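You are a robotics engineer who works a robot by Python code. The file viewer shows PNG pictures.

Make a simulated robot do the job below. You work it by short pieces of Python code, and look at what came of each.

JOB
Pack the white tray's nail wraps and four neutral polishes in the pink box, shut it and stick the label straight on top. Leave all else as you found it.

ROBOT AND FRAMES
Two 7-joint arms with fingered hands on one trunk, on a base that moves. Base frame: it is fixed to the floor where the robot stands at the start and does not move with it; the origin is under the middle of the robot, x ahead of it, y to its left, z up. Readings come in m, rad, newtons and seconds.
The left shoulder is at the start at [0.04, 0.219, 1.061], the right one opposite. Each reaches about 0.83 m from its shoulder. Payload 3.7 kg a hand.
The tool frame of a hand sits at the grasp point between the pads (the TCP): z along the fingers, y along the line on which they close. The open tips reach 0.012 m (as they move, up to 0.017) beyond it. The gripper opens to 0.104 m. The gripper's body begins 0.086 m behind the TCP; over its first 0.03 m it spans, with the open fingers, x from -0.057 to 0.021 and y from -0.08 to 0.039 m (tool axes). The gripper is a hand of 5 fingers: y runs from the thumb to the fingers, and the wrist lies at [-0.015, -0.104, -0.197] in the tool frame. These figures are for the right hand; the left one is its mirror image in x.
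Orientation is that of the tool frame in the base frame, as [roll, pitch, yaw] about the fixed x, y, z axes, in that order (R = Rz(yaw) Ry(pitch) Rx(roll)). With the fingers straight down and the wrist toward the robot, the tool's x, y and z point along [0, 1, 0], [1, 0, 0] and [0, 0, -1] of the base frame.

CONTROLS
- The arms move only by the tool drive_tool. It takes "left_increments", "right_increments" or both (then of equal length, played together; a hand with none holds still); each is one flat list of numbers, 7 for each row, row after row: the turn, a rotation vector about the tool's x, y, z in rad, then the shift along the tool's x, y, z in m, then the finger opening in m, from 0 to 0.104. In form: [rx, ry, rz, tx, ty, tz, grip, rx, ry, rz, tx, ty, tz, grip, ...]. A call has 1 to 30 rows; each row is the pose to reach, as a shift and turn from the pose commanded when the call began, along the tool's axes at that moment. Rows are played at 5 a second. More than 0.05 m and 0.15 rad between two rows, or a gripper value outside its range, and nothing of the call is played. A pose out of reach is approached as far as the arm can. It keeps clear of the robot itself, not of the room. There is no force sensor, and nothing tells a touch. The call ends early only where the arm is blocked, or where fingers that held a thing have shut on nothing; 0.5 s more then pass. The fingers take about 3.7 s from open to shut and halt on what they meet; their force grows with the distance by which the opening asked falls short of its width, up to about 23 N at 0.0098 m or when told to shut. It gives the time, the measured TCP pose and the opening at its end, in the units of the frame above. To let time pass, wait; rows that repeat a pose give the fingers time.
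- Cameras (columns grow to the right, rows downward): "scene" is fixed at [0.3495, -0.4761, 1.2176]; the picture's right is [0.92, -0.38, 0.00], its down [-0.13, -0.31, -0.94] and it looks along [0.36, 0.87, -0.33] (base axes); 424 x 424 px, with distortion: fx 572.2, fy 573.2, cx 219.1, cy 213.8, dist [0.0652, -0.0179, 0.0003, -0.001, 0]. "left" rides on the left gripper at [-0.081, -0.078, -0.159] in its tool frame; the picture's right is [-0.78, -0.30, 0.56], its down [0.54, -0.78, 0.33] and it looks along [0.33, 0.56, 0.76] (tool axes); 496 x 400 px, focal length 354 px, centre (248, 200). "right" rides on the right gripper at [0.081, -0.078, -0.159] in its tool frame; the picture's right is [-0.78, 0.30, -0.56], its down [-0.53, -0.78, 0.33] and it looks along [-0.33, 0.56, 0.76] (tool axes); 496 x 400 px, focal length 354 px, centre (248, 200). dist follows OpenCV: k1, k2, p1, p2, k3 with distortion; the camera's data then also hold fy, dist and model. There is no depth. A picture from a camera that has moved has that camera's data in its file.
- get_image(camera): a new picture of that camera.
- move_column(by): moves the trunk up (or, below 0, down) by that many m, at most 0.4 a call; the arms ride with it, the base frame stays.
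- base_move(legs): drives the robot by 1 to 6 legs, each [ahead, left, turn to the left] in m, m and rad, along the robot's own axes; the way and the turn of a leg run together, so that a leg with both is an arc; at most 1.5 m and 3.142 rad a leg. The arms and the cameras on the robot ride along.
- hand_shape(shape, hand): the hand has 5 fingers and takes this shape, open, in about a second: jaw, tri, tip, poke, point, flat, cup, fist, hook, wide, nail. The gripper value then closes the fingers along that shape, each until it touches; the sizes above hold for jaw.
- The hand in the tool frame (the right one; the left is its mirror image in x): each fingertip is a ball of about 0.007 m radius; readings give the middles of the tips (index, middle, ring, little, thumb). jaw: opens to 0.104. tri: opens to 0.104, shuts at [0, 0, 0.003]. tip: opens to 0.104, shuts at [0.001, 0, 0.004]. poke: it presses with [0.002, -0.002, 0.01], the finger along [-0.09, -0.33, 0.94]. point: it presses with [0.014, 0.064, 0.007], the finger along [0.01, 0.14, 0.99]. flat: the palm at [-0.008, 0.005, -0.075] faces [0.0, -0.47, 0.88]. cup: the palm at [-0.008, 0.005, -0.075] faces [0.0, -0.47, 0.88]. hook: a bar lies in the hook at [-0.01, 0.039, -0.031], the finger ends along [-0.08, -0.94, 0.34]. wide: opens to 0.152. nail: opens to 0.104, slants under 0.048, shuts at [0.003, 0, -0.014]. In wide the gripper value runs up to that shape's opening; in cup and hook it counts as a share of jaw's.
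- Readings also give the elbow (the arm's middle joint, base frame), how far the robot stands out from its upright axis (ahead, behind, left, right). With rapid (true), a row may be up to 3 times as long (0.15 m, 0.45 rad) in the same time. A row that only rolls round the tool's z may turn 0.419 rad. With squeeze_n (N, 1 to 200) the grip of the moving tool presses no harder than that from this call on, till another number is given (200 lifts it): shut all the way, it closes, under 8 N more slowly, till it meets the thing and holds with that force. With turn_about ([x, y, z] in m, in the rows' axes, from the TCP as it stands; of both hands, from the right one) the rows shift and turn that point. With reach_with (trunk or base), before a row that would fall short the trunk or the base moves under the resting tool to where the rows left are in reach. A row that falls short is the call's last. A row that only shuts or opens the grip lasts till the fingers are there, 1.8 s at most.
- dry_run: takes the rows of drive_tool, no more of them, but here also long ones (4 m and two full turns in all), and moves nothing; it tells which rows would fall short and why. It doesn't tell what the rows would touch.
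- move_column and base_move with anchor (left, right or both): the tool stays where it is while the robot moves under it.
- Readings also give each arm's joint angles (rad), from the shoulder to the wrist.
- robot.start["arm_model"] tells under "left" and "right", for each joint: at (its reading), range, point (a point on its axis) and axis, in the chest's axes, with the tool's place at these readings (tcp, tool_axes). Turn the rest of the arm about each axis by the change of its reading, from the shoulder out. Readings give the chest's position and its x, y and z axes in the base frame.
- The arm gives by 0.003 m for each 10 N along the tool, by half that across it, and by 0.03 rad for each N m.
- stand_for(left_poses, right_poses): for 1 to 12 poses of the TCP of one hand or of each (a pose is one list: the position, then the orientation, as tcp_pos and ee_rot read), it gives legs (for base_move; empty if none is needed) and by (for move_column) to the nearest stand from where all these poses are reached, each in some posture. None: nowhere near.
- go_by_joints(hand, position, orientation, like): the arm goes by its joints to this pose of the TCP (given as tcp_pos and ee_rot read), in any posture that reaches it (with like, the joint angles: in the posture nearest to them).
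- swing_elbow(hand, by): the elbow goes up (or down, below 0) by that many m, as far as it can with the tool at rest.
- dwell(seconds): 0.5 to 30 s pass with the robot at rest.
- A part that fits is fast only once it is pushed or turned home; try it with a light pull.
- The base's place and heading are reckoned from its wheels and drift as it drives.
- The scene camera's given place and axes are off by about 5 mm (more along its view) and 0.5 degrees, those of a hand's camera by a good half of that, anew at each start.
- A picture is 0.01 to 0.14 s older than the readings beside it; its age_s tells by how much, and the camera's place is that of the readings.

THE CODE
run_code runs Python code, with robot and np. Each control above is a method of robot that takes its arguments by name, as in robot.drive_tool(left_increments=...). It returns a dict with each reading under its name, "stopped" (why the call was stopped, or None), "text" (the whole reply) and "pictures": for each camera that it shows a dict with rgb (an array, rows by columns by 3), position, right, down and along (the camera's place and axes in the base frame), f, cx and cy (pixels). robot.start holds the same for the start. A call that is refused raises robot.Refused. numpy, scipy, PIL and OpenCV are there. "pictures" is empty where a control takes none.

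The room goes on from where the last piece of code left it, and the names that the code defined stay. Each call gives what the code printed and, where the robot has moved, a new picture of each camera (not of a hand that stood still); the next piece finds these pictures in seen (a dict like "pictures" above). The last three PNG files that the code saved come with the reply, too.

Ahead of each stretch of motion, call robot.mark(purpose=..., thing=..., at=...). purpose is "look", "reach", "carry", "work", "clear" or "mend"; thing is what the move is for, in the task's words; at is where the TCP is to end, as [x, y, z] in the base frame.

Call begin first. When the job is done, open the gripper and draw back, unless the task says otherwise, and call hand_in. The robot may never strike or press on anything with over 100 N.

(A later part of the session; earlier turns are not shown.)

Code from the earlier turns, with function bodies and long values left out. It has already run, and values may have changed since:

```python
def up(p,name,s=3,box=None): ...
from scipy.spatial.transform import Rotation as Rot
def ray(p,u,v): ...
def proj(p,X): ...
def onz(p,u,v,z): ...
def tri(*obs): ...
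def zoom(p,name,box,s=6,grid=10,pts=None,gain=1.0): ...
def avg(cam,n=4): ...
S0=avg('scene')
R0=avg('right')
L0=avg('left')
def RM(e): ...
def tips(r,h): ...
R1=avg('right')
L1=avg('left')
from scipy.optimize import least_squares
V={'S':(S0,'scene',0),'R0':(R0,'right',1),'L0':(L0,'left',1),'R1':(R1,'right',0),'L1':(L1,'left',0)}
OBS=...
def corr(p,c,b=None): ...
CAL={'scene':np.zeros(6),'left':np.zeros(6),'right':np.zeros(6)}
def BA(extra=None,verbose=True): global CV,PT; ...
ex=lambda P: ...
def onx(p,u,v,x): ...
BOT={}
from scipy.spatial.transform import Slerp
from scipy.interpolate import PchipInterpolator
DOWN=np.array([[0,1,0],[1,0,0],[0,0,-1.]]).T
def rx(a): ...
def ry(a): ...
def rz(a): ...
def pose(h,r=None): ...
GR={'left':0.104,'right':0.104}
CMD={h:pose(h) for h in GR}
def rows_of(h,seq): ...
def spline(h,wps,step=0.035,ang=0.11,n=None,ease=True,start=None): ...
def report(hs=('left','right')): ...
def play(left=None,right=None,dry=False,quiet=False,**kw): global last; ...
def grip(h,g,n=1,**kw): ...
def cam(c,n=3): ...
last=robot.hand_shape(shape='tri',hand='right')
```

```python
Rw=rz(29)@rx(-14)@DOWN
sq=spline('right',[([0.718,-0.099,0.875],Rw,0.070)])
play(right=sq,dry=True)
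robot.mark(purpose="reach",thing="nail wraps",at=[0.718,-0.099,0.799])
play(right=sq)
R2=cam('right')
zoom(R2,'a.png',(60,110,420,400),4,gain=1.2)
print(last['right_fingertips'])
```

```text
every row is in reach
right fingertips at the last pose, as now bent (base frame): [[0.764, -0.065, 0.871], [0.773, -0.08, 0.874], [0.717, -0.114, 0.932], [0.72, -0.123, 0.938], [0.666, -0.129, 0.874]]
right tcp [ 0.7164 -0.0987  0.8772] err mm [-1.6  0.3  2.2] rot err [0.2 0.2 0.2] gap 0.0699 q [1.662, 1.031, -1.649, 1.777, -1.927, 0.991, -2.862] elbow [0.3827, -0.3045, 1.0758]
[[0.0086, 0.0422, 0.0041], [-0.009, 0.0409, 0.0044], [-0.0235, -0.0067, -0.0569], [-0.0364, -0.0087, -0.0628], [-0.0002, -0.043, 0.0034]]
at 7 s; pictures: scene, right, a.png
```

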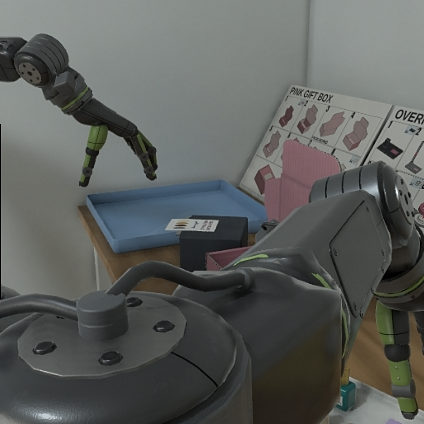

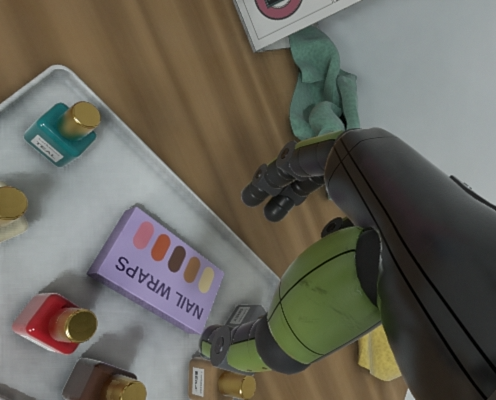

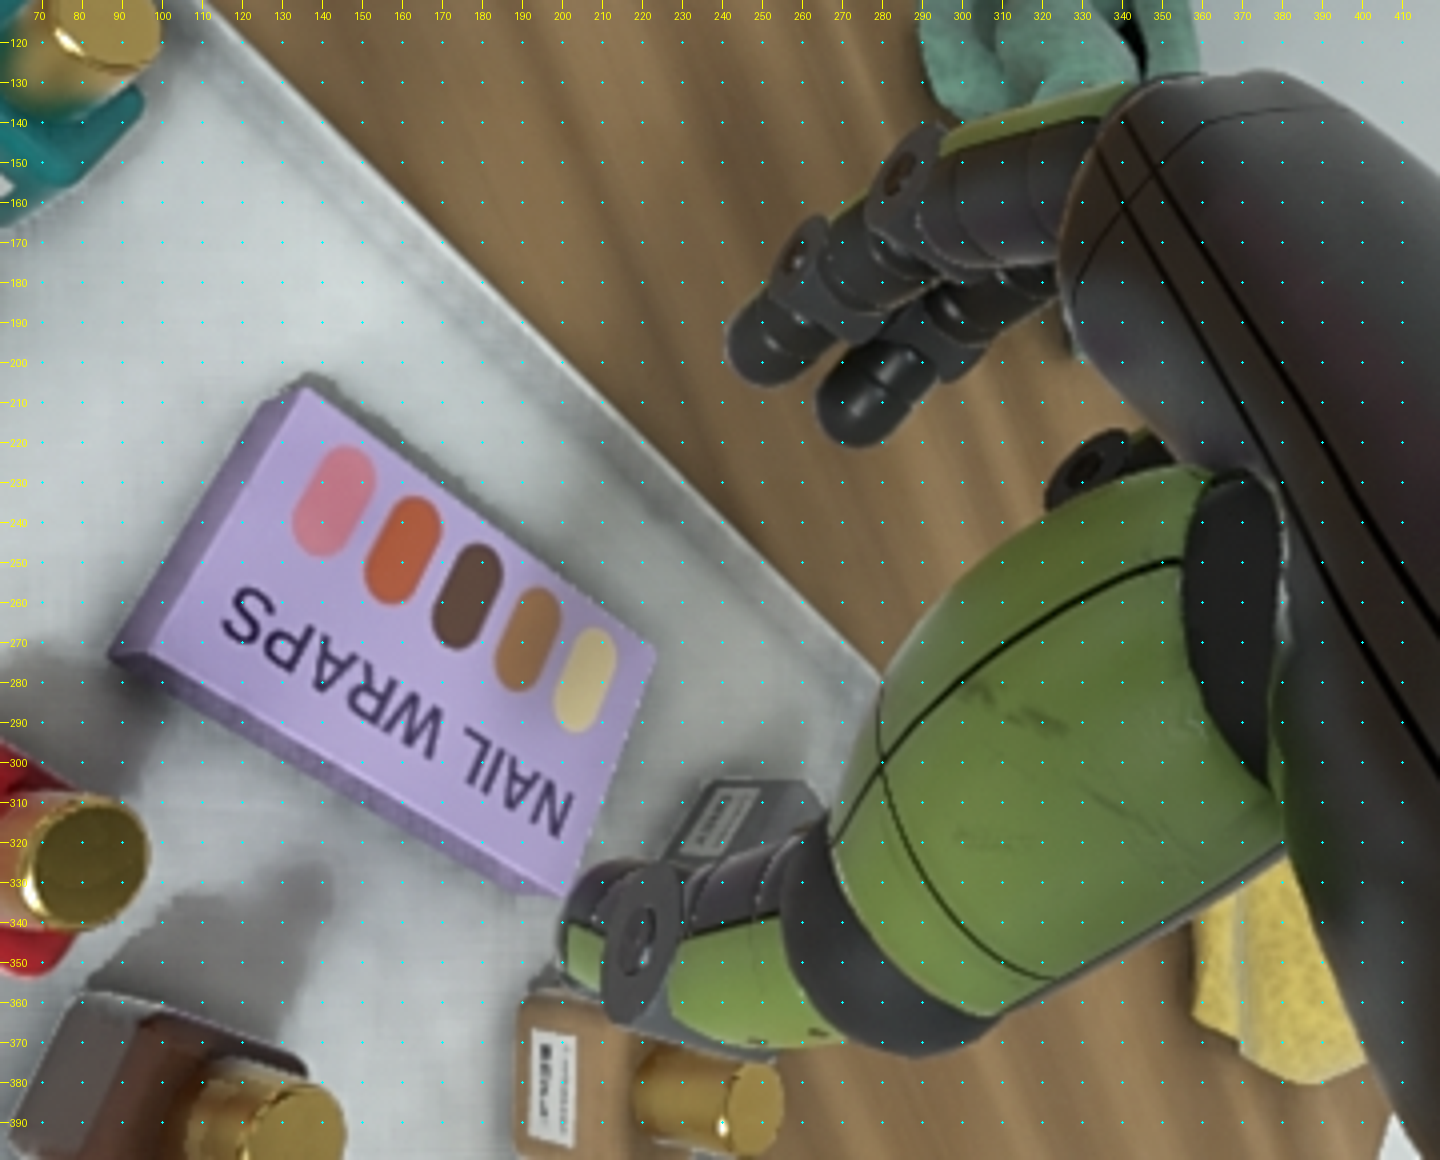

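```python
V['R2']=(R2['raw'],'right',0)
OBS['wr0']['R2']=(135.5,206)
OBS['wr1']={'R0':(307.5,96),'R2':(224,271.5)}
OBS['wr3']={'R0':(269,110),'R2':(95.5,272.5)}
OBS['wr3b']={'R0':(263.5,114.5),'R2':(86.3,273.5)}
OBS['teal']['R2']=(86,114)
OBS['red']={'R0':(284.5,116),'R2':(81,325.5)}
OBS['brown']={'R0':(309,133.5),'R2':(132.5,393.5)}
OBS['tan']={'R0':(342,127),'R2':(247.5,386.5)}
OBS['cream']['R2']=(10.5,202.5)
BA(ex,verbose=False)
for n in ['wr0','wr1','wr3','wr3b','teal','red','brown','tan','cream','FRb','FRt','FLt','BRt']: print(n,PT[n],{v:np.round(proj(CV[v],PT[n])[0]-uv,1).tolist() for v,uv in OBS[n].items()})
AM=robot.start['arm_model']
def fk(h,q,full=False):
    m=AM[h]; R=np.eye(3); t=np.zeros(3); pts=[];axs=[]
    for i in range(7):
        a=np.array(m['axis'][i]);a=a/np.linalg.norm(a);p=np.array(m['point'][i])
        pts.append(R@p+t);axs.append(R@a)
        Ri=Rot.from_rotvec(a*(q[i]-m['at'][i])).as_matrix(); t=t+R@(p-Ri@p); R=R@Ri
    c=np.array(last['chest position'])
    P=R@np.array(m['tcp'])+t+c; Rt=R@np.array(m['tool_axes']).T
    return (P,Rt,np.array(pts)+c,np.array(axs)) if full else (P,Rt)
def ik(h,p,R,q0,iters=60,center=0.03):
    rg=np.array(AM[h]['range']); q=np.array(q0,float); mid=rg.mean(1); hw=(rg[:,1]-rg[:,0])/2
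    for k in range(iters):
        P,Rt,pts,axs=fk(h,q,True); e=np.r_[p-P,0.3*Rot.from_matrix(R@Rt.T).as_rotvec()]
        J=np.vstack([np.cross(axs,P-pts).T,0.3*axs.T]); Ji=J.T@np.linalg.inv(J@J.T+1e-4*np.eye(6))
        dq=Ji@e
        if k<iters-8: dq+=(np.eye(7)-Ji@J)@(-center*((q-mid)/hw)**7*5)
        dq*=min(1,0.3/np.abs(dq).max()); q=np.clip(q+dq,rg[:,0]+.03,rg[:,1]-.03)
    return q,np.linalg.norm(e)
def track(h,seq,q=None,every=3):
    q=np.array(last[h+'_joint angles']) if q is None else q
    for i,(p,R,g) in enumerate(seq):
        q,e=ik(h,np.array(p),R,q,14)
        if i%every==0 or i==len(seq)-1: print(i,np.round(q,2),round(e,4),'elbow',np.round(fk(h,q,True)[2][3],2),'wrist',np.round(fk(h,q,True)[2][5],2))
    return q
print(fk('right',last['right_joint angles'])[0])
q=np.array(last['right_joint angles']); qf=q+[0,0,0,0,np.pi,-2*q[5],np.pi]
for nm,q0 in (('now',q),('flip',qf)):
    print(nm)
    for p,R in [([0.72,0.245,0.80],rz(90)@rx(-14)@DOWN),([0.72,0.245,0.80],rz(0)@DOWN),([0.72,0.245,0.80],rz(-90)@DOWN),([0.72,0.245,0.80],rz(45)@DOWN),([0.745,0.245,0.98],ry(-90)@DOWN),([0.79,0.245,1.02],DOWN)]:
        track('right',spline('right',[(p,R,0.07)]),q0,every=100)
```

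```text
cost 17.19521680620772 {'scene': array([ 0.0003, -0.    ,  0.0064,  0.0097, -0.0043,  0.0045]), 'left': array([-0.0005, -0.0003,  0.001 , -0.0034,  0.0017, -0.0037]), 'right': array([-0.0002,  0.0015, -0.0012, -0.0021,  0.0007,  0.0011])} base [-0.0027 -0.0011  0.0017]
wr0 [ 0.7206 -0.0528  0.8004] {'S': [-0.4, 0.1], 'R0': [-0.5, -0.1], 'R2': [0.4, 0.1]}
wr1 [ 0.7647 -0.1311  0.8006] {'R0': [0.1, 0.1], 'R2': [-0.0, -0.0]}
wr3 [ 0.6766 -0.0768  0.8002] {'R0': [-0.2, -0.2], 'R2': [0.0, 0.1]}
wr3b [ 0.677  -0.0768  0.7866] {'R0': [-0.1, -0.1], 'R2': [0.0, 0.1]}
teal [0.6965 0.0046 0.8371] {'S': [-0.5, 0.3], 'R0': [-0.0, 0.4], 'R1': [0.3, -0.5], 'R2': [0.1, -0.1]}
red [ 0.6449 -0.0878  0.8358] {'R0': [0.0, 0.0], 'R2': [-0.0, -0.0]}
brown [ 0.6499 -0.1323  0.8353] {'R0': [-0.4, -0.2], 'R2': [0.1, 0.1]}
tan [ 0.7113 -0.1867  0.837 ] {'R0': [0.5, 0.1], 'R2': [-0.2, -0.1]}
cream [ 0.6446 -0.024   0.8367] {'S': [0.6, 0.1], 'R0': [0.4, -0.1], 'R2': [-0.3, -0.1]}
FRb [0.6586 0.1465 0.783 ] {'S': [0.5, -0.5], 'L0': [0.2, -0.2], 'R0': [0.3, 0.2], 'R1': [-1.3, 0.1]}
FRt [0.6582 0.1458 0.8517] {'S': [0.2, -0.2], 'R1': [-0.1, 0.2]}
FLt [0.6599 0.3459 0.8519] {'S': [-0.3, -0.2], 'L0': [0.7, -0.1], 'R1': [0.1, -0.1], 'L1': [-0.2, 0.0]}
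BRt [0.7886 0.1449 0.8517] {'S': [-0.2, 0.3], 'R1': [0.2, -0.2]}
[ 0.7156 -0.0981  0.8772]
now
0 [ 1.69  1.   -1.7   1.77 -1.91  0.95 -2.87] 0.0 elbow [ 0.39 -0.3   1.08] wrist [ 0.61 -0.11  1.07]
12 [ 1.37  0.17 -1.41  1.13 -1.55  0.95 -2.97] 0.2907 elbow [ 0.51 -0.08  1.  ] wrist [0.7  0.15 1.  ]
0 [ 1.69  0.99 -1.7   1.78 -1.95  0.98 -2.79] 0.0 elbow [ 0.39 -0.3   1.08] wrist [ 0.61 -0.11  1.07]
12 [ 1.59  0.05 -1.81  1.35 -2.16  1.22 -1.66] 0.0 elbow [ 0.52 -0.04  1.06] wrist [0.62 0.23 1.  ]
0 [ 1.69  1.   -1.7   1.78 -1.97  0.99 -2.76] 0.0 elbow [ 0.39 -0.3   1.08] wrist [ 0.61 -0.11  1.07]
22 [ 1.47 -0.37 -1.81  0.06 -1.91  1.87 -0.92] 0.0898 elbow [0.49 0.09 1.02] wrist [0.76 0.2  1.  ]
0 [ 1.69  1.   -1.7   1.77 -1.93  0.97 -2.84] 0.0 elbow [ 0.39 -0.3   1.08] wrist [ 0.61 -0.11  1.07]
12 [ 1.6   0.2  -1.83  1.34 -1.77  0.74 -2.65] 0.0 elbow [ 0.51 -0.09  1.06] wrist [0.66 0.16 1.  ]
0 [ 1.69  1.03 -1.69  1.81 -1.98  0.95 -2.79] 0.0 elbow [ 0.38 -0.3   1.08] wrist [ 0.6  -0.11  1.07]
17 [ 1.87 -0.37 -2.54  1.48 -2.83  1.97 -0.51] 0.0635 elbow [0.48 0.08 1.13] wrist [0.54 0.25 0.9 ]
0 [ 1.7   0.99 -1.69  1.76 -1.93  0.99 -2.81] 0.0 elbow [ 0.39 -0.3   1.08] wrist [ 0.61 -0.11  1.08]
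13 [ 1.92 -0.12 -1.67  0.79 -1.74  1.33 -2.21] 0.0 elbow [0.49 0.01 1.17] wrist [0.69 0.23 1.22]
flip
0 [ 1.64  1.   -1.63  1.77  1.21 -0.98  0.25] 0.0 elbow [ 0.39 -0.3   1.07] wrist [ 0.61 -0.11  1.07]
12 [ 1.37  0.22 -1.44  1.21  1.57 -0.92 -0.75] 0.0 elbow [ 0.51 -0.09  1.  ] wrist [0.69 0.14 1.  ]
0 [ 1.64  1.   -1.63  1.78  1.17 -1.01  0.34] 0.0 elbow [ 0.39 -0.3   1.07] wrist [ 0.61 -0.11  1.07]
12 [ 1.42  0.07 -1.57  1.35  0.8  -1.37  1.36] 0.0 elbow [ 0.51 -0.04  1.01] wrist [0.62 0.23 1.  ]
0 [ 1.64  1.01 -1.63  1.78  1.16 -1.02  0.37] 0.0 elbow [ 0.39 -0.3   1.07] wrist [ 0.61 -0.11  1.07]
22 [ 1.46 -0.37 -1.72  0.06  1.14 -1.88  2.22] 0.0882 elbow [0.49 0.09 1.03] wrist [0.76 0.2  1.  ]
0 [ 1.64  1.   -1.63  1.77  1.2  -1.    0.29] 0.0 elbow [ 0.39 -0.3   1.07] wrist [ 0.61 -0.11  1.07]
12 [ 1.39  0.22 -1.49  1.34  1.15 -0.96  0.4 ] 0.0 elbow [ 0.51 -0.09  1.  ] wrist [0.66 0.16 1.  ]
0 [ 1.64  1.03 -1.63  1.81  1.15 -0.97  0.34] 0.0 elbow [ 0.38 -0.3   1.07] wrist [ 0.6  -0.11  1.07]
17 [ 0.95  0.09 -1.39  1.48 -1.28 -1.35  1.69] 0.0 elbow [ 0.46 -0.05  0.88] wrist [0.55 0.23 0.88]
0 [ 1.65  0.99 -1.63  1.76  1.2  -1.02  0.32] 0.0 elbow [ 0.39 -0.3   1.07] wrist [ 0.61 -0.11  1.08]
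13 [ 1.86 -0.11 -1.5   0.79  1.24 -1.4   0.92] 0.0 elbow [0.5  0.01 1.15] wrist [0.69 0.23 1.22]
at 7 s; pictures: none, as the robot has not moved
```

```python
wc=(PT['wr1']+PT['wr3'])/2; u_=rz(29.4)@[1,0,0]
d=[(onz(CV['R2'],*uv,0.797)-wc)@u_ for uv in [(113,110),(280,279)]]; print('rim',d)
def sync(*hs):
    for h in hs: CMD[h]=pose(h)
assert min(d)>0.054
sync('right')
Rw=rz(29.4)@DOWN
play(right=spline('right',[([wc[0],wc[1],0.828],Rw,0.066),([wc[0],wc[1],0.7993],Rw,0.066)],step=0.015,ang=0.07))
robot.mark(purpose="reach",thing="nail wraps",at=[wc[0],wc[1],0.7993])
grip('right',0.040,2,squeeze_n=8)
print(last['text'])
```

```text
rim [np.float64(0.07438348409791638), np.float64(0.05537795600403838)]
right tcp [ 0.7209 -0.1037  0.8359] err mm [ 0.3  0.2 36.6] rot err [-2.4 -1.6 -0.3] gap 0.0668 q [1.847, 1.004, -2.044, 1.635, -1.567, 0.682, -3.014] elbow [0.383, -0.2992, 1.105]
right tcp [ 0.7208 -0.1038  0.8356] err mm [ 0.2  0.1 36.3] rot err [-2.5 -1.5 -0.3] gap 0.0401 q [1.845, 1.004, -2.042, 1.635, -1.569, 0.684, -3.012] elbow [0.383, -0.2992, 1.105]
clock: 9.3
left_tcp_pos: [0.5569, 0.4954, 0.9525]
left_ee_rot: [-3.138, 0.002, 1.573]
left_finger_gap: 0.1035
left_shape: jaw
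left_fingertips: [[-0.0064, 0.0587, 0.0028], [0.0109, 0.0588, 0.0048], [0.0273, 0.0606, 0.0002], [0.0427, 0.0566, -0.0187], [0.0003, -0.0585, 0.002]]
left_joint angles: [-0.115, 1.831, 0.339, 2.29, 1.421, -1.119, 0.895]
left_elbow: [0.2308, 0.7025, 1.1451]
right_tcp_pos: [0.7208, -0.1038, 0.8356]
right_ee_rot: [3.14, 0.051, 2.079]
right_finger_gap: 0.0401
right_shape: tri
right_fingertips: [[0.0092, 0.0269, 0.0042], [-0.009, 0.0269, 0.0037], [-0.0247, -0.0072, -0.0552], [-0.0364, -0.0079, -0.0616], [0.0002, -0.0273, 0.0028]]
right_joint angles: [1.845, 1.004, -2.042, 1.635, -1.569, 0.684, -3.012]
right_elbow: [0.383, -0.2992, 1.105]
right joints allow a turn about the tool's z of: [3.316, 0.0]
trunk travel left (down, up): [-0.298, 0.174]
robot x, y, heading: [0.1603, 0.1773, -0.003]
stands out: [0.623, 0.4, 0.599, 0.551]
chest position: [0.1606, 0.1783, 1.0587]
chest axes: [[1.0, 0.0, -0.0009], [0.0, 1.0, -0.0002], [0.0009, 0.0002, 1.0]]
at 9 s; pictures: scene, right
```

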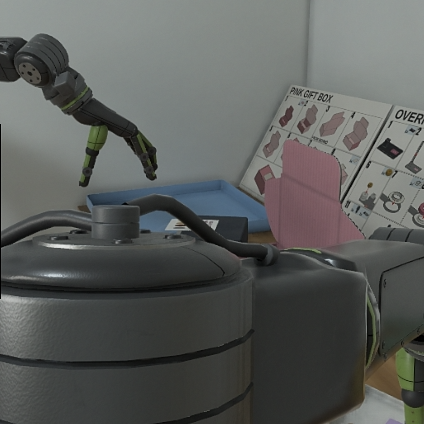

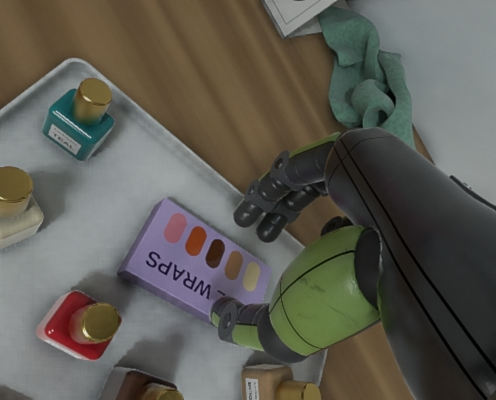

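```python
sync('right')
for yaw,lean in [(29,-10),(29,-16),(29,-22),(24,-10),(24,-16),(29,10),(29,20)]:
    Rw=rz(yaw)@rx(lean)@DOWN
    sq=spline('right',[([wc[0],wc[1],0.822],Rw,0.066),([wc[0],wc[1],0.7993],Rw,0.066)],step=0.015,ang=0.07)
    print(yaw,lean); track('right',sq,every=100); play(right=sq,dry=True)
print(robot.dry_run(right_increments=rows_of('right',sq)).keys())
```

```text
29 -10
0 [ 1.8   1.01 -1.98  1.64 -1.63  0.72 -2.97] 0.0046 elbow [ 0.38 -0.3   1.09] wrist [ 0.63 -0.16  1.03]
5 [ 1.71  0.99 -1.97  1.69 -1.91  0.7  -2.81] 0.0 elbow [ 0.39 -0.3   1.08] wrist [ 0.62 -0.14  1.  ]
every row is in reach
right fingertips at the last pose, as now bent (base frame): [[0.74, -0.085, 0.794], [0.749, -0.1, 0.797], [0.722, -0.122, 0.858], [0.726, -0.13, 0.867], [0.697, -0.119, 0.797]]
29 -16
0 [ 1.81  1.   -1.98  1.65 -1.65  0.72 -2.97] 0.0 elbow [ 0.38 -0.3   1.09] wrist [ 0.63 -0.15  1.03]
5 [ 1.73  0.98 -2.    1.75 -2.09  0.74 -2.68] 0.0 elbow [ 0.39 -0.29  1.08] wrist [ 0.61 -0.12  0.99]
every row is in reach
right fingertips at the last pose, as now bent (base frame): [[0.741, -0.085, 0.793], [0.749, -0.1, 0.798], [0.719, -0.116, 0.859], [0.722, -0.124, 0.869], [0.697, -0.119, 0.797]]
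29 -22
0 [ 1.81  1.01 -1.98  1.65 -1.65  0.72 -2.97] 0.0 elbow [ 0.38 -0.3   1.09] wrist [ 0.63 -0.15  1.03]
7 [ 1.71  0.96 -1.99  1.8  -2.26  0.82 -2.58] 0.0 elbow [ 0.4  -0.29  1.08] wrist [ 0.6  -0.1   0.99]
every row is in reach
right fingertips at the last pose, as now bent (base frame): [[0.741, -0.086, 0.792], [0.749, -0.1, 0.799], [0.716, -0.111, 0.86], [0.719, -0.118, 0.87], [0.697, -0.119, 0.797]]
24 -10
0 [ 1.8   1.01 -1.98  1.64 -1.64  0.72 -2.96] 0.0 elbow [ 0.38 -0.3   1.09] wrist [ 0.63 -0.15  1.03]
5 [ 1.7   0.99 -1.95  1.71 -2.    0.75 -2.66] 0.0 elbow [ 0.39 -0.3   1.08] wrist [ 0.62 -0.13  1.  ]
every row is in reach
right fingertips at the last pose, as now bent (base frame): [[0.742, -0.086, 0.794], [0.749, -0.103, 0.797], [0.721, -0.122, 0.858], [0.724, -0.131, 0.867], [0.695, -0.117, 0.797]]
24 -16
0 [ 1.81  1.   -1.98  1.65 -1.65  0.72 -2.96] 0.0 elbow [ 0.38 -0.3   1.09] wrist [ 0.63 -0.15  1.03]
6 [ 1.7   0.97 -1.96  1.76 -2.16  0.82 -2.56] 0.0 elbow [ 0.39 -0.29  1.08] wrist [ 0.61 -0.11  0.99]
every row is in reach
right fingertips at the last pose, as now bent (base frame): [[0.742, -0.087, 0.793], [0.749, -0.103, 0.798], [0.718, -0.116, 0.859], [0.721, -0.124, 0.869], [0.696, -0.117, 0.797]]
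29 10
0 [ 1.76  1.01 -1.93  1.61 -1.55  0.73 -2.97] 0.0242 elbow [ 0.38 -0.3   1.09] wrist [ 0.63 -0.16  1.03]
5 [ 1.19  0.99 -1.22  1.44 -1.54  0.95 -2.97] 0.085 elbow [ 0.38 -0.3   0.99] wrist [ 0.65 -0.2   0.99]
right hand would fall short: row 2, 3, 4, 5, 6 (row 2: joint 7 at its end (1 is at the shoulder); short by 0.002 m and 0.07 rad; another posture of the arm reaches the last pose; with reach_with the robot looks for a place from which the rows are in reach)
right fingertips at the last pose, as now bent (base frame): [[0.74, -0.083, 0.797], [0.748, -0.099, 0.794], [0.731, -0.138, 0.849], [0.736, -0.149, 0.854], [0.696, -0.118, 0.797]]
29 20
0 [ 1.77  1.01 -1.93  1.61 -1.55  0.73 -2.97] 0.0236 elbow [ 0.38 -0.3   1.09] wrist [ 0.63 -0.16  1.03]
8 [ 0.94  0.86 -0.77  1.29 -1.55  1.18 -2.97] 0.1185 elbow [ 0.38 -0.27  0.94] wrist [ 0.67 -0.23  0.98]
right hand would fall short: row 2, 3, 4, 5, 6, 7, 8, 9 (row 2: joint 7 at its end (1 is at the shoulder); short by 0.002 m and 0.052 rad; another posture of the arm reaches the last pose; with reach_with the robot looks for a place from which the rows are in reach)
right fingertips at the last pose, as now bent (base frame): [[0.74, -0.083, 0.799], [0.748, -0.098, 0.793], [0.735, -0.145, 0.843], [0.74, -0.157, 0.845], [0.696, -0.118, 0.797]]
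dict_keys(['stopped', 'text', 'right hand would fall short', 'right fingertips at the last pose, as now bent (base frame)', 'pictures'])
at 9 s; pictures: scene
```

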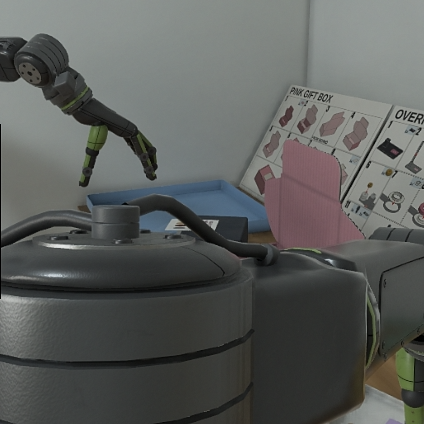

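```python
def refpose(h):
    k=h+' fingertips at the last pose, as now bent (base frame)'; g=GR[h]
    f=lambda t:np.array(robot.dry_run(**{h+'_increments':[0,0,0,*map(float,t),g]})[k])
    A=np.stack([(f(e*0.5)-f(-e*0.5)).mean(0) for e in np.eye(3)],1); U,_,Vt=np.linalg.svd(A); R=U@Vt
    p=(f([0,0,0])-np.array(last[h+'_fingertips'])@R.T).mean(0); return p,R
p,R=refpose('right'); pm,Rm=pose('right')
print(p,pm,np.degrees(Rot.from_matrix(R@Rm.T).as_rotvec()))
def play(left=None,right=None,dry=False,quiet=False,tol=0.008,**kw):
    global last
    sq={h:s for h,s in (('left',left),('right',right)) if s}
    n=max(len(s) for s in sq.values()); sq={h:list(s)+[s[-1]]*(n-len(s)) for h,s in sq.items()}
    idx=np.unique(np.linspace(0,n-1,min(n,30)).round().astype(int))
    t=robot.dry_run(**{h+'_increments':rows_of(h,[s[i] for i in idx]) for h,s in sq.items()})['text']
    if dry: print(n,'rows:',t); return
    if 'fall short' in t: print(t); raise RuntimeError('would fall short')
    for i in range(0,n,30):
        last=robot.drive_tool(**{h+'_increments':rows_of(h,s[i:i+30]) for h,s in sq.items()},**kw)
        for h,s in sq.items(): e=s[i:i+30][-1]; CMD[h]=(np.array(e[0],float),e[1]); GR[h]=e[2]
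        if last['stopped'] or max(np.linalg.norm(pose(h)[0]-CMD[h][0]) for h in sq)>tol:
            print('STOPPED',last['stopped'],last['text']); report(sq)
            raise RuntimeError('stopped')
    known=('clock','left_','right_','trunk','robot x','stands','chest')
    for l in last['text'].splitlines():
        if not l.startswith(known): print('>>',l)
    if not quiet: report(sq)
```

```text
[ 0.7211 -0.105   0.8356] [ 0.7208 -0.1038  0.8356] [ 0.0127  0.0124 -0.011 ]
at 9 s; pictures: scene
```

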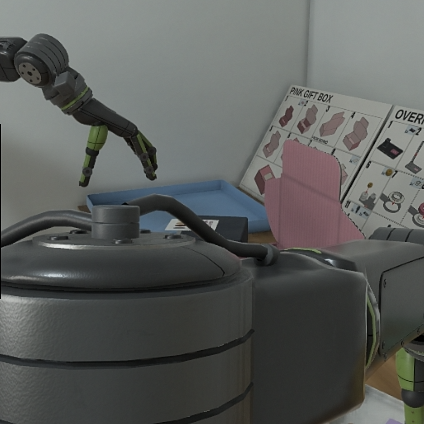

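```python
sync('right')
Rw=rz(29)@rx(-10)@DOWN
robot.mark(purpose="mend",thing="nail wraps",at=[wc[0],wc[1],0.7993])
sq=spline('right',[([wc[0],wc[1],0.820],Rw,0.066),([wc[0],wc[1],0.7993],Rw,0.066)],n=8)
sq=[(p,R,0.066) for p,R,g in sq]
play(right=sq,tol=0.004)
robot.mark(purpose="reach",thing="nail wraps",at=[wc[0],wc[1],0.7993])
grip('right',0.040,1,squeeze_n=8)
print(last['right_fingertips'])
```

```text
>> right joints allow a turn about the tool's z of: [4.014, 0.0]
right tcp [ 0.7199 -0.1032  0.7992] err mm [-0.7  0.7 -0.1] rot err [0.1 0.2 0.1] gap 0.0647 q [1.801, 0.974, -2.094, 1.695, -1.878, 0.639, -2.787] elbow [0.3882, -0.2947, 1.094]
>> right joints allow a turn about the tool's z of: [4.014, 0.0]
right tcp [ 0.7203 -0.1037  0.7992] err mm [-0.3  0.2 -0.1] rot err [0.2 0.3 0.1] gap 0.0454 q [1.799, 0.974, -2.094, 1.691, -1.874, 0.637, -2.793] elbow [0.3895, -0.2931, 1.0946]
[[0.0085, 0.0301, 0.0038], [-0.0089, 0.0303, 0.0039], [-0.0252, -0.0066, -0.0596], [-0.0353, -0.0066, -0.0664], [-0.0008, -0.03, 0.003]]
at 12 s; pictures: scene, right
```

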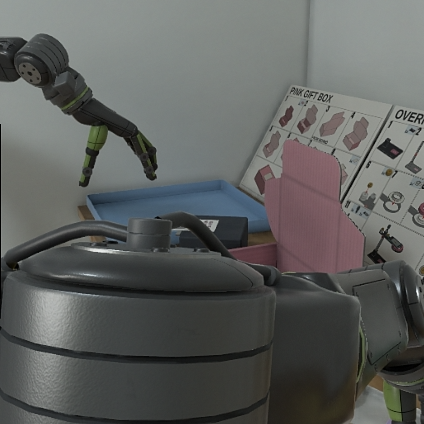

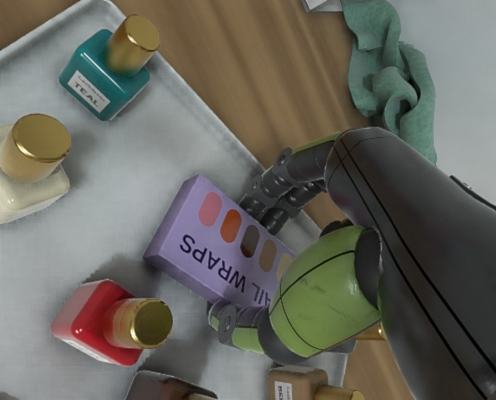

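```python
R3=cam('right')
Rp=rz(-0.8)@rx(-10)@DOWN
robot.mark(purpose="carry",thing="nail wraps",at=[0.723,0.245,0.7995])
sq=spline('right',[([wc[0],wc[1],0.862],rz(27)@rx(-10)@DOWN,0.04),([0.712,0.02,0.90],rz(15)@rx(-10)@DOWN,0.04),([0.719,0.245,0.882],Rp,0.04)],step=0.035)
play(right=sq)
R4=cam('right');S4=cam('scene')
zoom(R4,'a.png',(0,0,400,400),3.4,grid=20,gain=1.3)
zoom(R3,'b.png',(0,0,400,400),3.4,grid=20,gain=1.3)
```

```text
>> right joints allow a turn about the tool's z of: [0.873, -0.873]
right tcp [0.7197 0.2437 0.882 ] err mm [ 0.7 -1.3  0. ] rot err [ 0.2  0.1 -0.1] gap 0.0453 q [1.826, -0.052, -1.866, 1.283, -1.911, 1.36, -1.772] elbow [0.5073, -0.006, 1.1315]
at 16 s; pictures: scene, right, a.png, b.png
```

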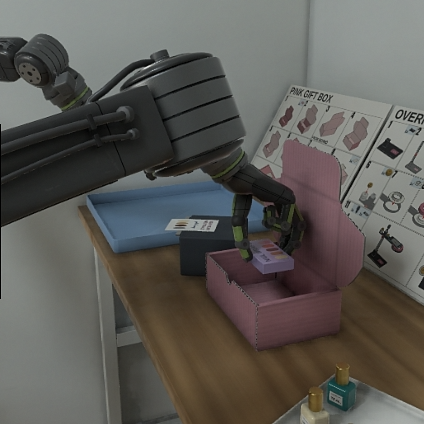

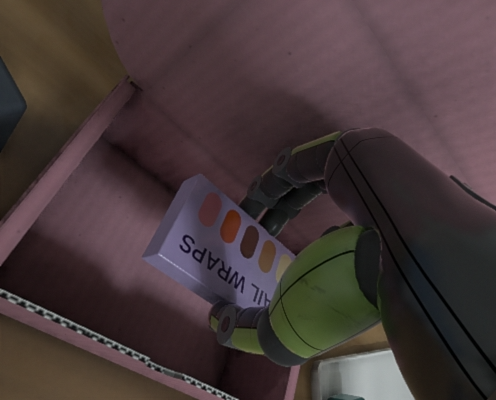

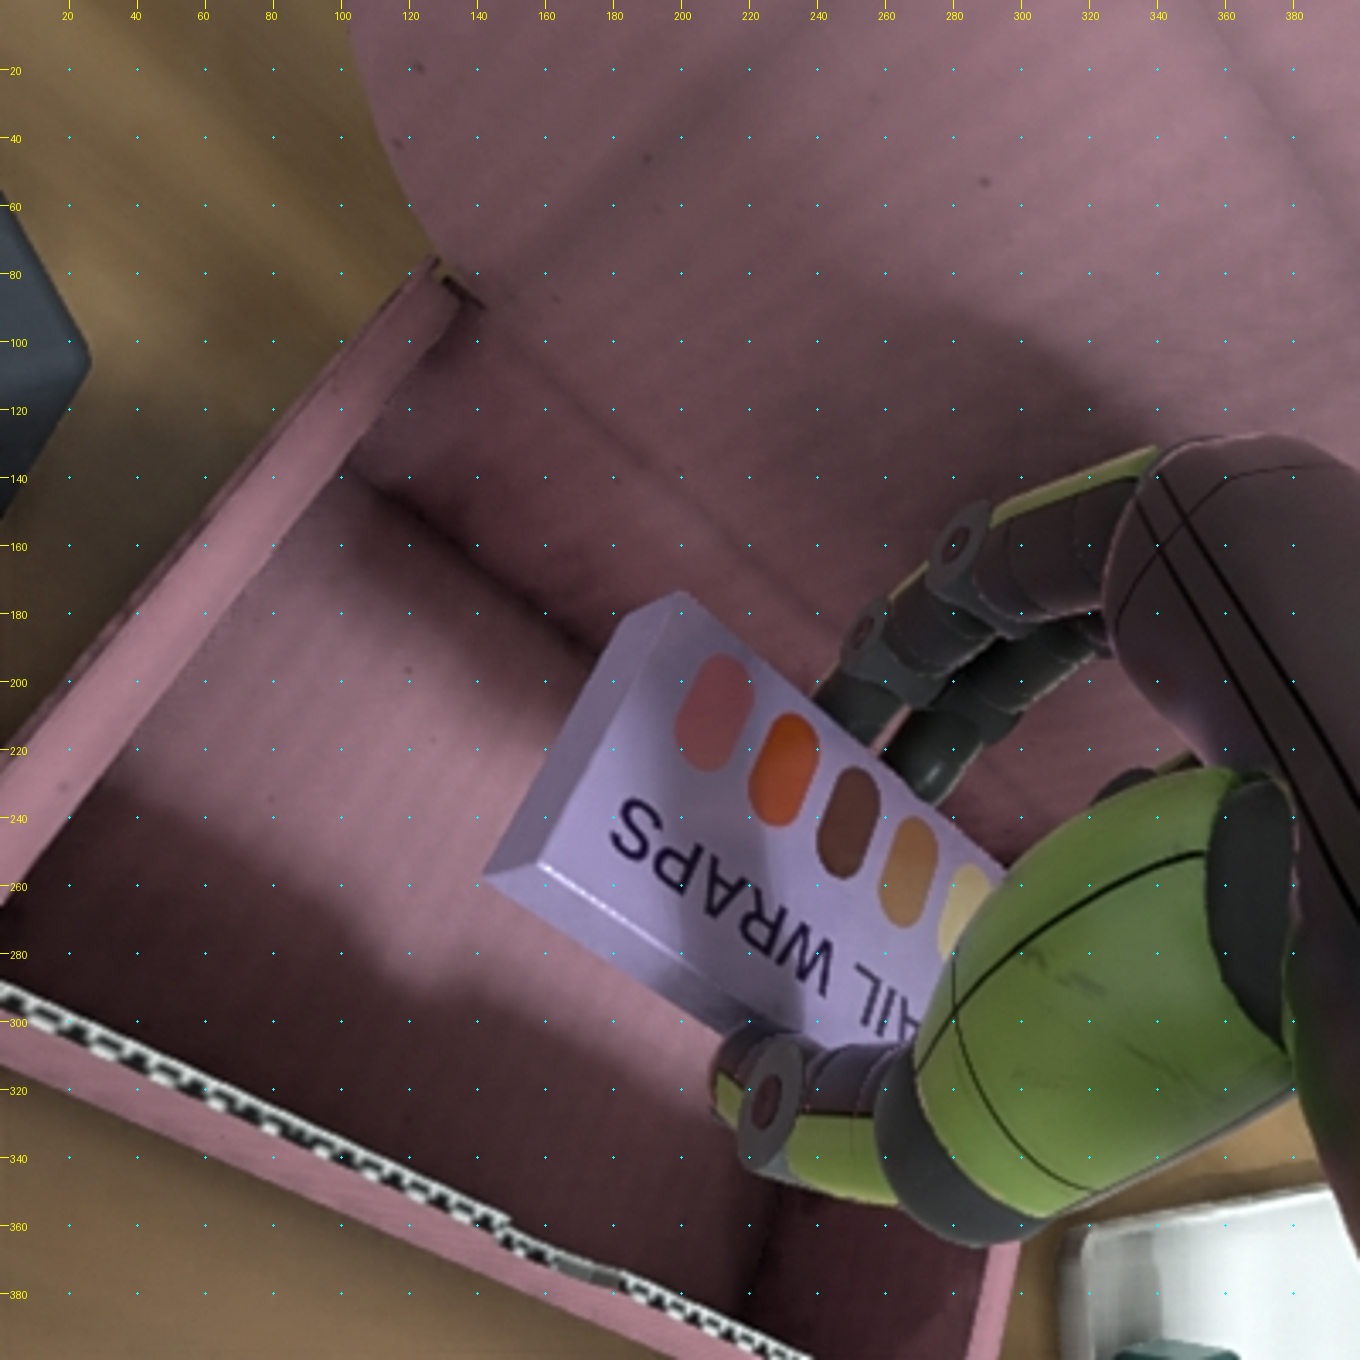

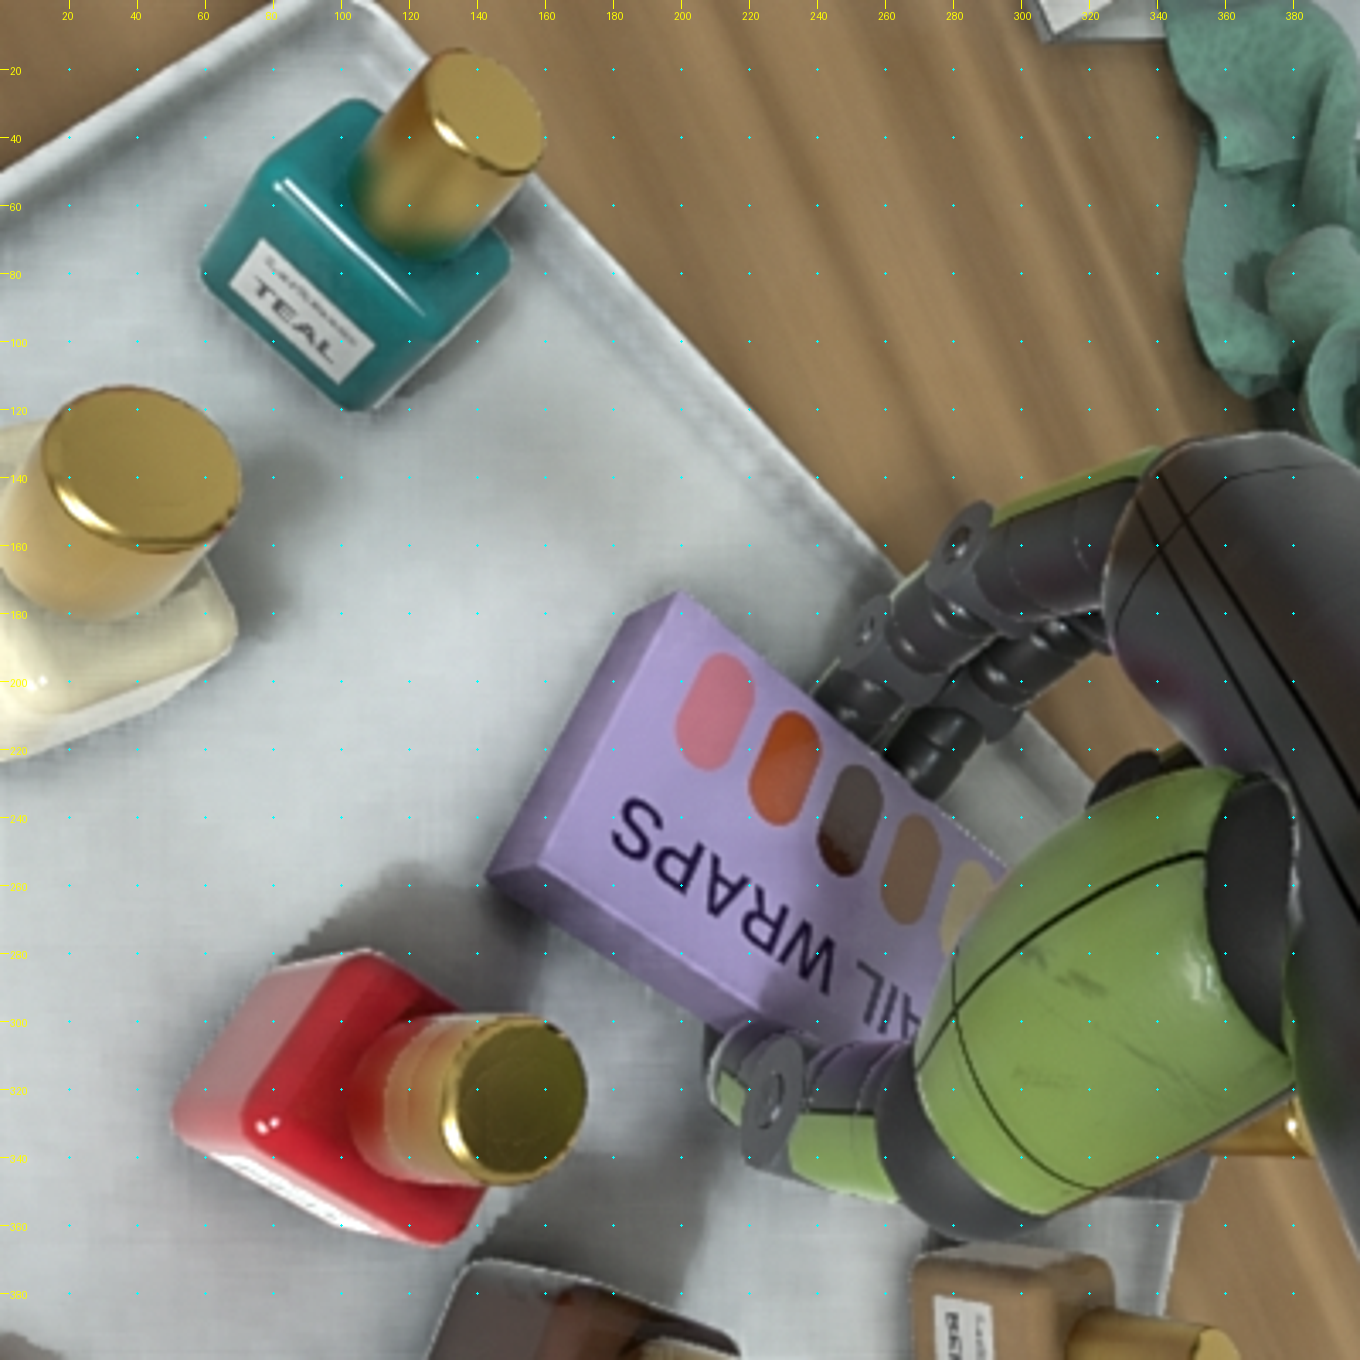

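```python
V['R3']=(R3['raw'],'right',0);V['R4']=(R4['raw'],'right',0)
OBS['teal']['R3']=(142,32);OBS['cream']['R3']=(41,137.5);OBS['red']['R3']=(151.5,323.5)
OBS['nL']['R4']=(148.5,358);OBS['nR']['R4']=(182,374.5)
OBS['BLt']={'S':(275.5,241.7),'L0':(191,36),'R4':(125.5,74.5)}
BA(ex,verbose=False)
for n in ['teal','red','brown','tan','cream','FRb','FRt','FLt','BRt','BLt','nL','nR']: print(n,PT[n],{v:np.round(proj(CV[v],PT[n])[0]-uv,1).tolist() for v,uv in OBS[n].items()})
c=CV['R4']
print('left inner',onz(c,134,92,.852),onz(c,0,267,.852),'right inner',onz(c,290,366,.852),onz(c,284,399,.852),'front inner',onz(c,0,288,.852),onz(c,238,399,.852))
print('back floor',onz(c,110,143,.786),onz(c,170,189,.786))
print('wraps',onz(c,200,173,.8833),onz(c,157,254,.8833),onz(c,235,303,.8833))
S4=corr(S4['raw'],CAL['scene'])
p,R=pose('right')
pts=[p+R@[0,y,z] for y in(-0.06,-0.05,0.05,0.06) for z in (0,-0.02,-0.04,-0.06,-0.08,-0.1)]
zoom(S4,'a.png',(190,130,340,300),8,gain=1.6,pts=np.vstack([pts,tips(last,'right')]))
```

```text
cost 34.16709097124492 {'scene': array([-0.0016, -0.0006,  0.0086,  0.0094, -0.0024,  0.0041]), 'left': array([-0.0004, -0.0008,  0.001 , -0.004 ,  0.0018, -0.0034]), 'right': array([ 0.0006,  0.0021, -0.0009, -0.0009, -0.0009,  0.0017])} base [-0.0023 -0.0009  0.0019]
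teal [0.6959 0.005  0.838 ] {'S': [-0.2, 0.3], 'R0': [0.0, 0.4], 'R1': [0.6, -0.4], 'R2': [0.3, -0.2], 'R3': [-0.3, -0.0]}
red [ 0.6444 -0.0872  0.8371] {'R0': [0.3, -0.2], 'R2': [0.4, -0.0], 'R3': [-0.4, 0.0]}
brown [ 0.6494 -0.1316  0.836 ] {'R0': [-0.3, -0.1], 'R2': [0.1, 0.1]}
tan [ 0.7106 -0.1857  0.8376] {'R0': [0.5, 0.1], 'R2': [-0.2, -0.1]}
cream [ 0.6431 -0.0232  0.8379] {'S': [-0.0, 0.0], 'R0': [0.1, 0.0], 'R2': [-2.7, -0.3], 'R3': [0.9, 0.1]}
FRb [0.6582 0.1467 0.7837] {'S': [0.5, -0.4], 'L0': [0.2, -0.3], 'R0': [0.1, 0.2], 'R1': [-1.4, 0.1]}
FRt [0.6577 0.1459 0.8524] {'S': [0.3, -0.2], 'R1': [-0.2, 0.2]}
FLt [0.6598 0.3457 0.8523] {'S': [-0.4, -0.2], 'L0': [0.6, -0.1], 'R1': [0.0, -0.1], 'L1': [-0.2, -0.0]}
BRt [0.7879 0.145  0.8524] {'S': [-0.2, 0.3], 'R1': [0.2, -0.2]}
BLt [0.7889 0.3438 0.8526] {'S': [0.3, -0.5], 'L0': [0.1, 0.6], 'R4': [0.1, 0.1]}
nL [0.6599 0.2579 0.8522] {'S': [0.4, 0.1], 'L0': [0.1, -1.1], 'R1': [0.3, -0.1], 'R4': [-0.7, 0.1]}
nR [0.6597 0.2342 0.8509] {'S': [0.1, 0.1], 'L0': [-0.4, 0.7], 'R1': [-0.5, 0.3], 'R4': [0.7, -0.1]}
left inner [0.7835 0.3347 0.852 ] [0.6684 0.3361 0.852 ] right inner [0.6904 0.1552 0.852 ] [0.6703 0.1544 0.852 ] front inner [0.6615 0.3315 0.852 ] [0.6596 0.1929 0.852 ]
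back floor [0.7863 0.321  0.786 ] [0.7855 0.2641 0.786 ]
wraps [0.7452 0.2889 0.8833] [0.6956 0.2908 0.8833] [0.6954 0.2407 0.8833]
at 16 s; pictures: a.png
```

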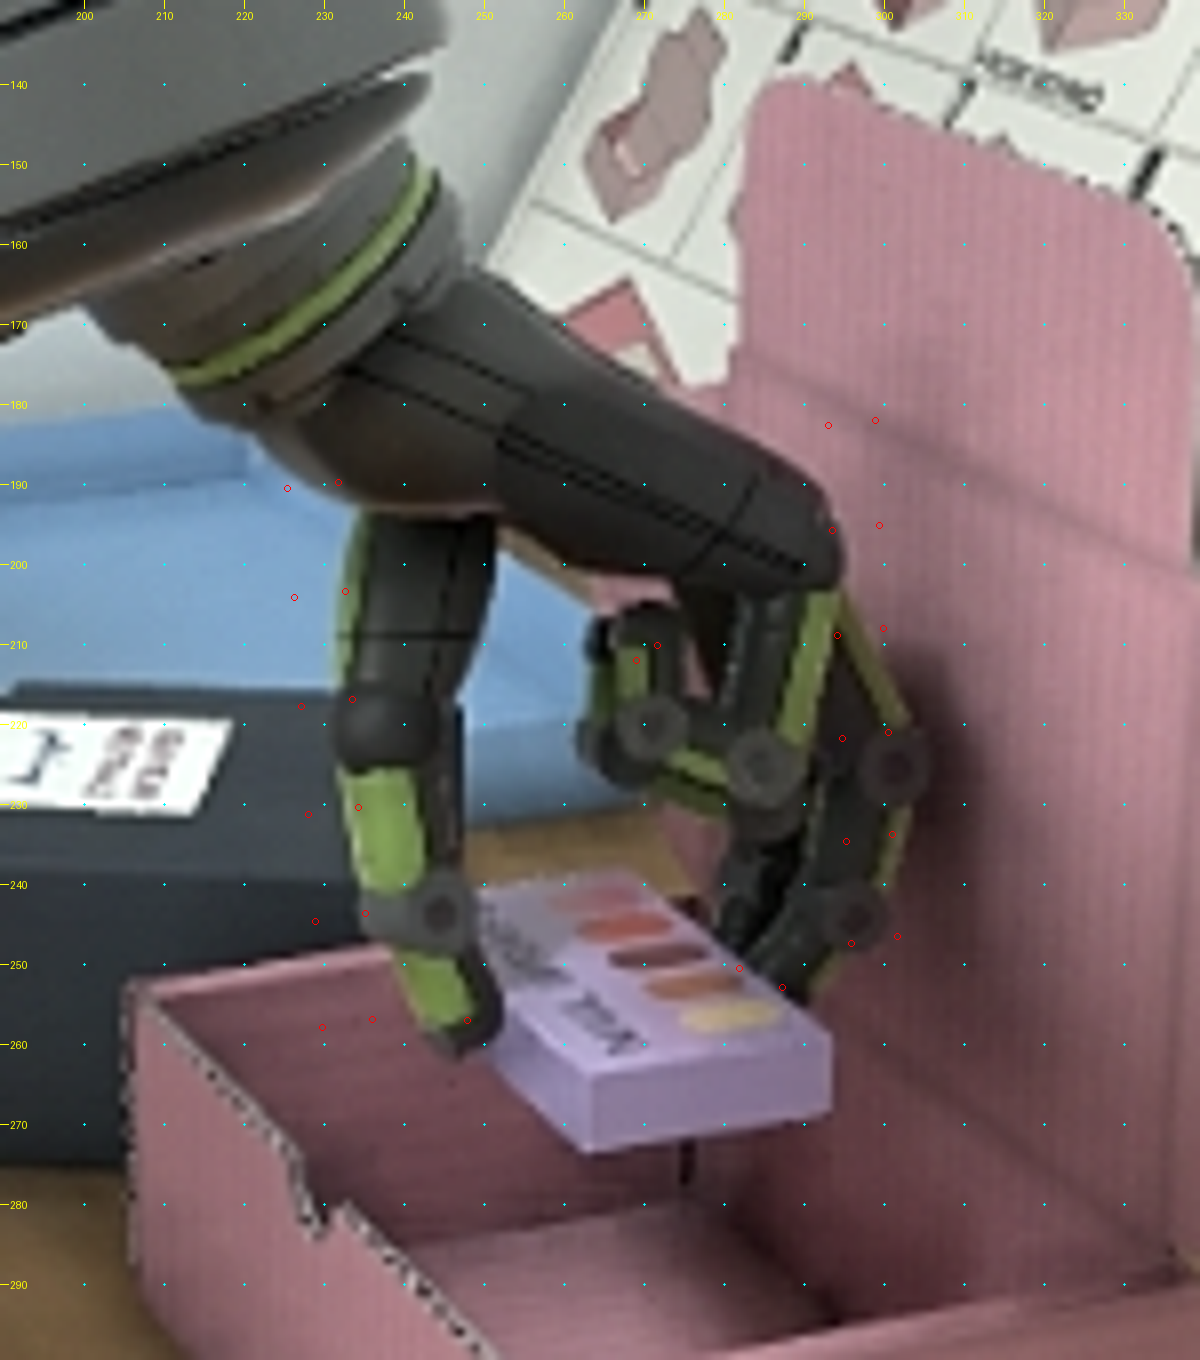

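```python
del OBS['cream']['R2']
robot.mark(purpose="carry",thing="nail wraps",at=[0.7165,0.245,0.7993])
play(right=spline('right',[([0.7165,0.245,0.86],Rp,0.04),([0.7165,0.245,0.7993],Rp,0.04)],step=0.018),tol=0.004)
robot.mark(purpose="clear",thing="nail wraps",at=[0.7165,0.245,0.89])
grip('right',0.055,1)
R5=cam('right');S5=cam('scene')
BOX=[PT[k] for k in ('FRb','FRt','FLt','FLb','BRt','BLt','nL','nR')]
zoom(S5,'a.png',(190,130,380,360),6,gain=1.4,pts=BOX)
```

```text
>> right joints allow a turn about the tool's z of: [0.873, -0.873]
right tcp [0.7168 0.2443 0.8   ] err mm [ 0.3 -0.7  0.7] rot err [0.2 0.  0. ] gap 0.044 q [1.485, -0.028, -1.669, 1.272, -2.295, 1.461, -1.796] elbow [0.5191, -0.0159, 1.0331]
>> right joints allow a turn about the tool's z of: [0.873, -0.873]
right tcp [0.717  0.2441 0.8002] err mm [ 0.5 -0.9  0.9] rot err [0.2 0.  0. ] gap 0.0564 q [1.485, -0.028, -1.669, 1.271, -2.295, 1.461, -1.796] elbow [0.5191, -0.0159, 1.0331]
at 20 s; pictures: scene, right, a.png
```

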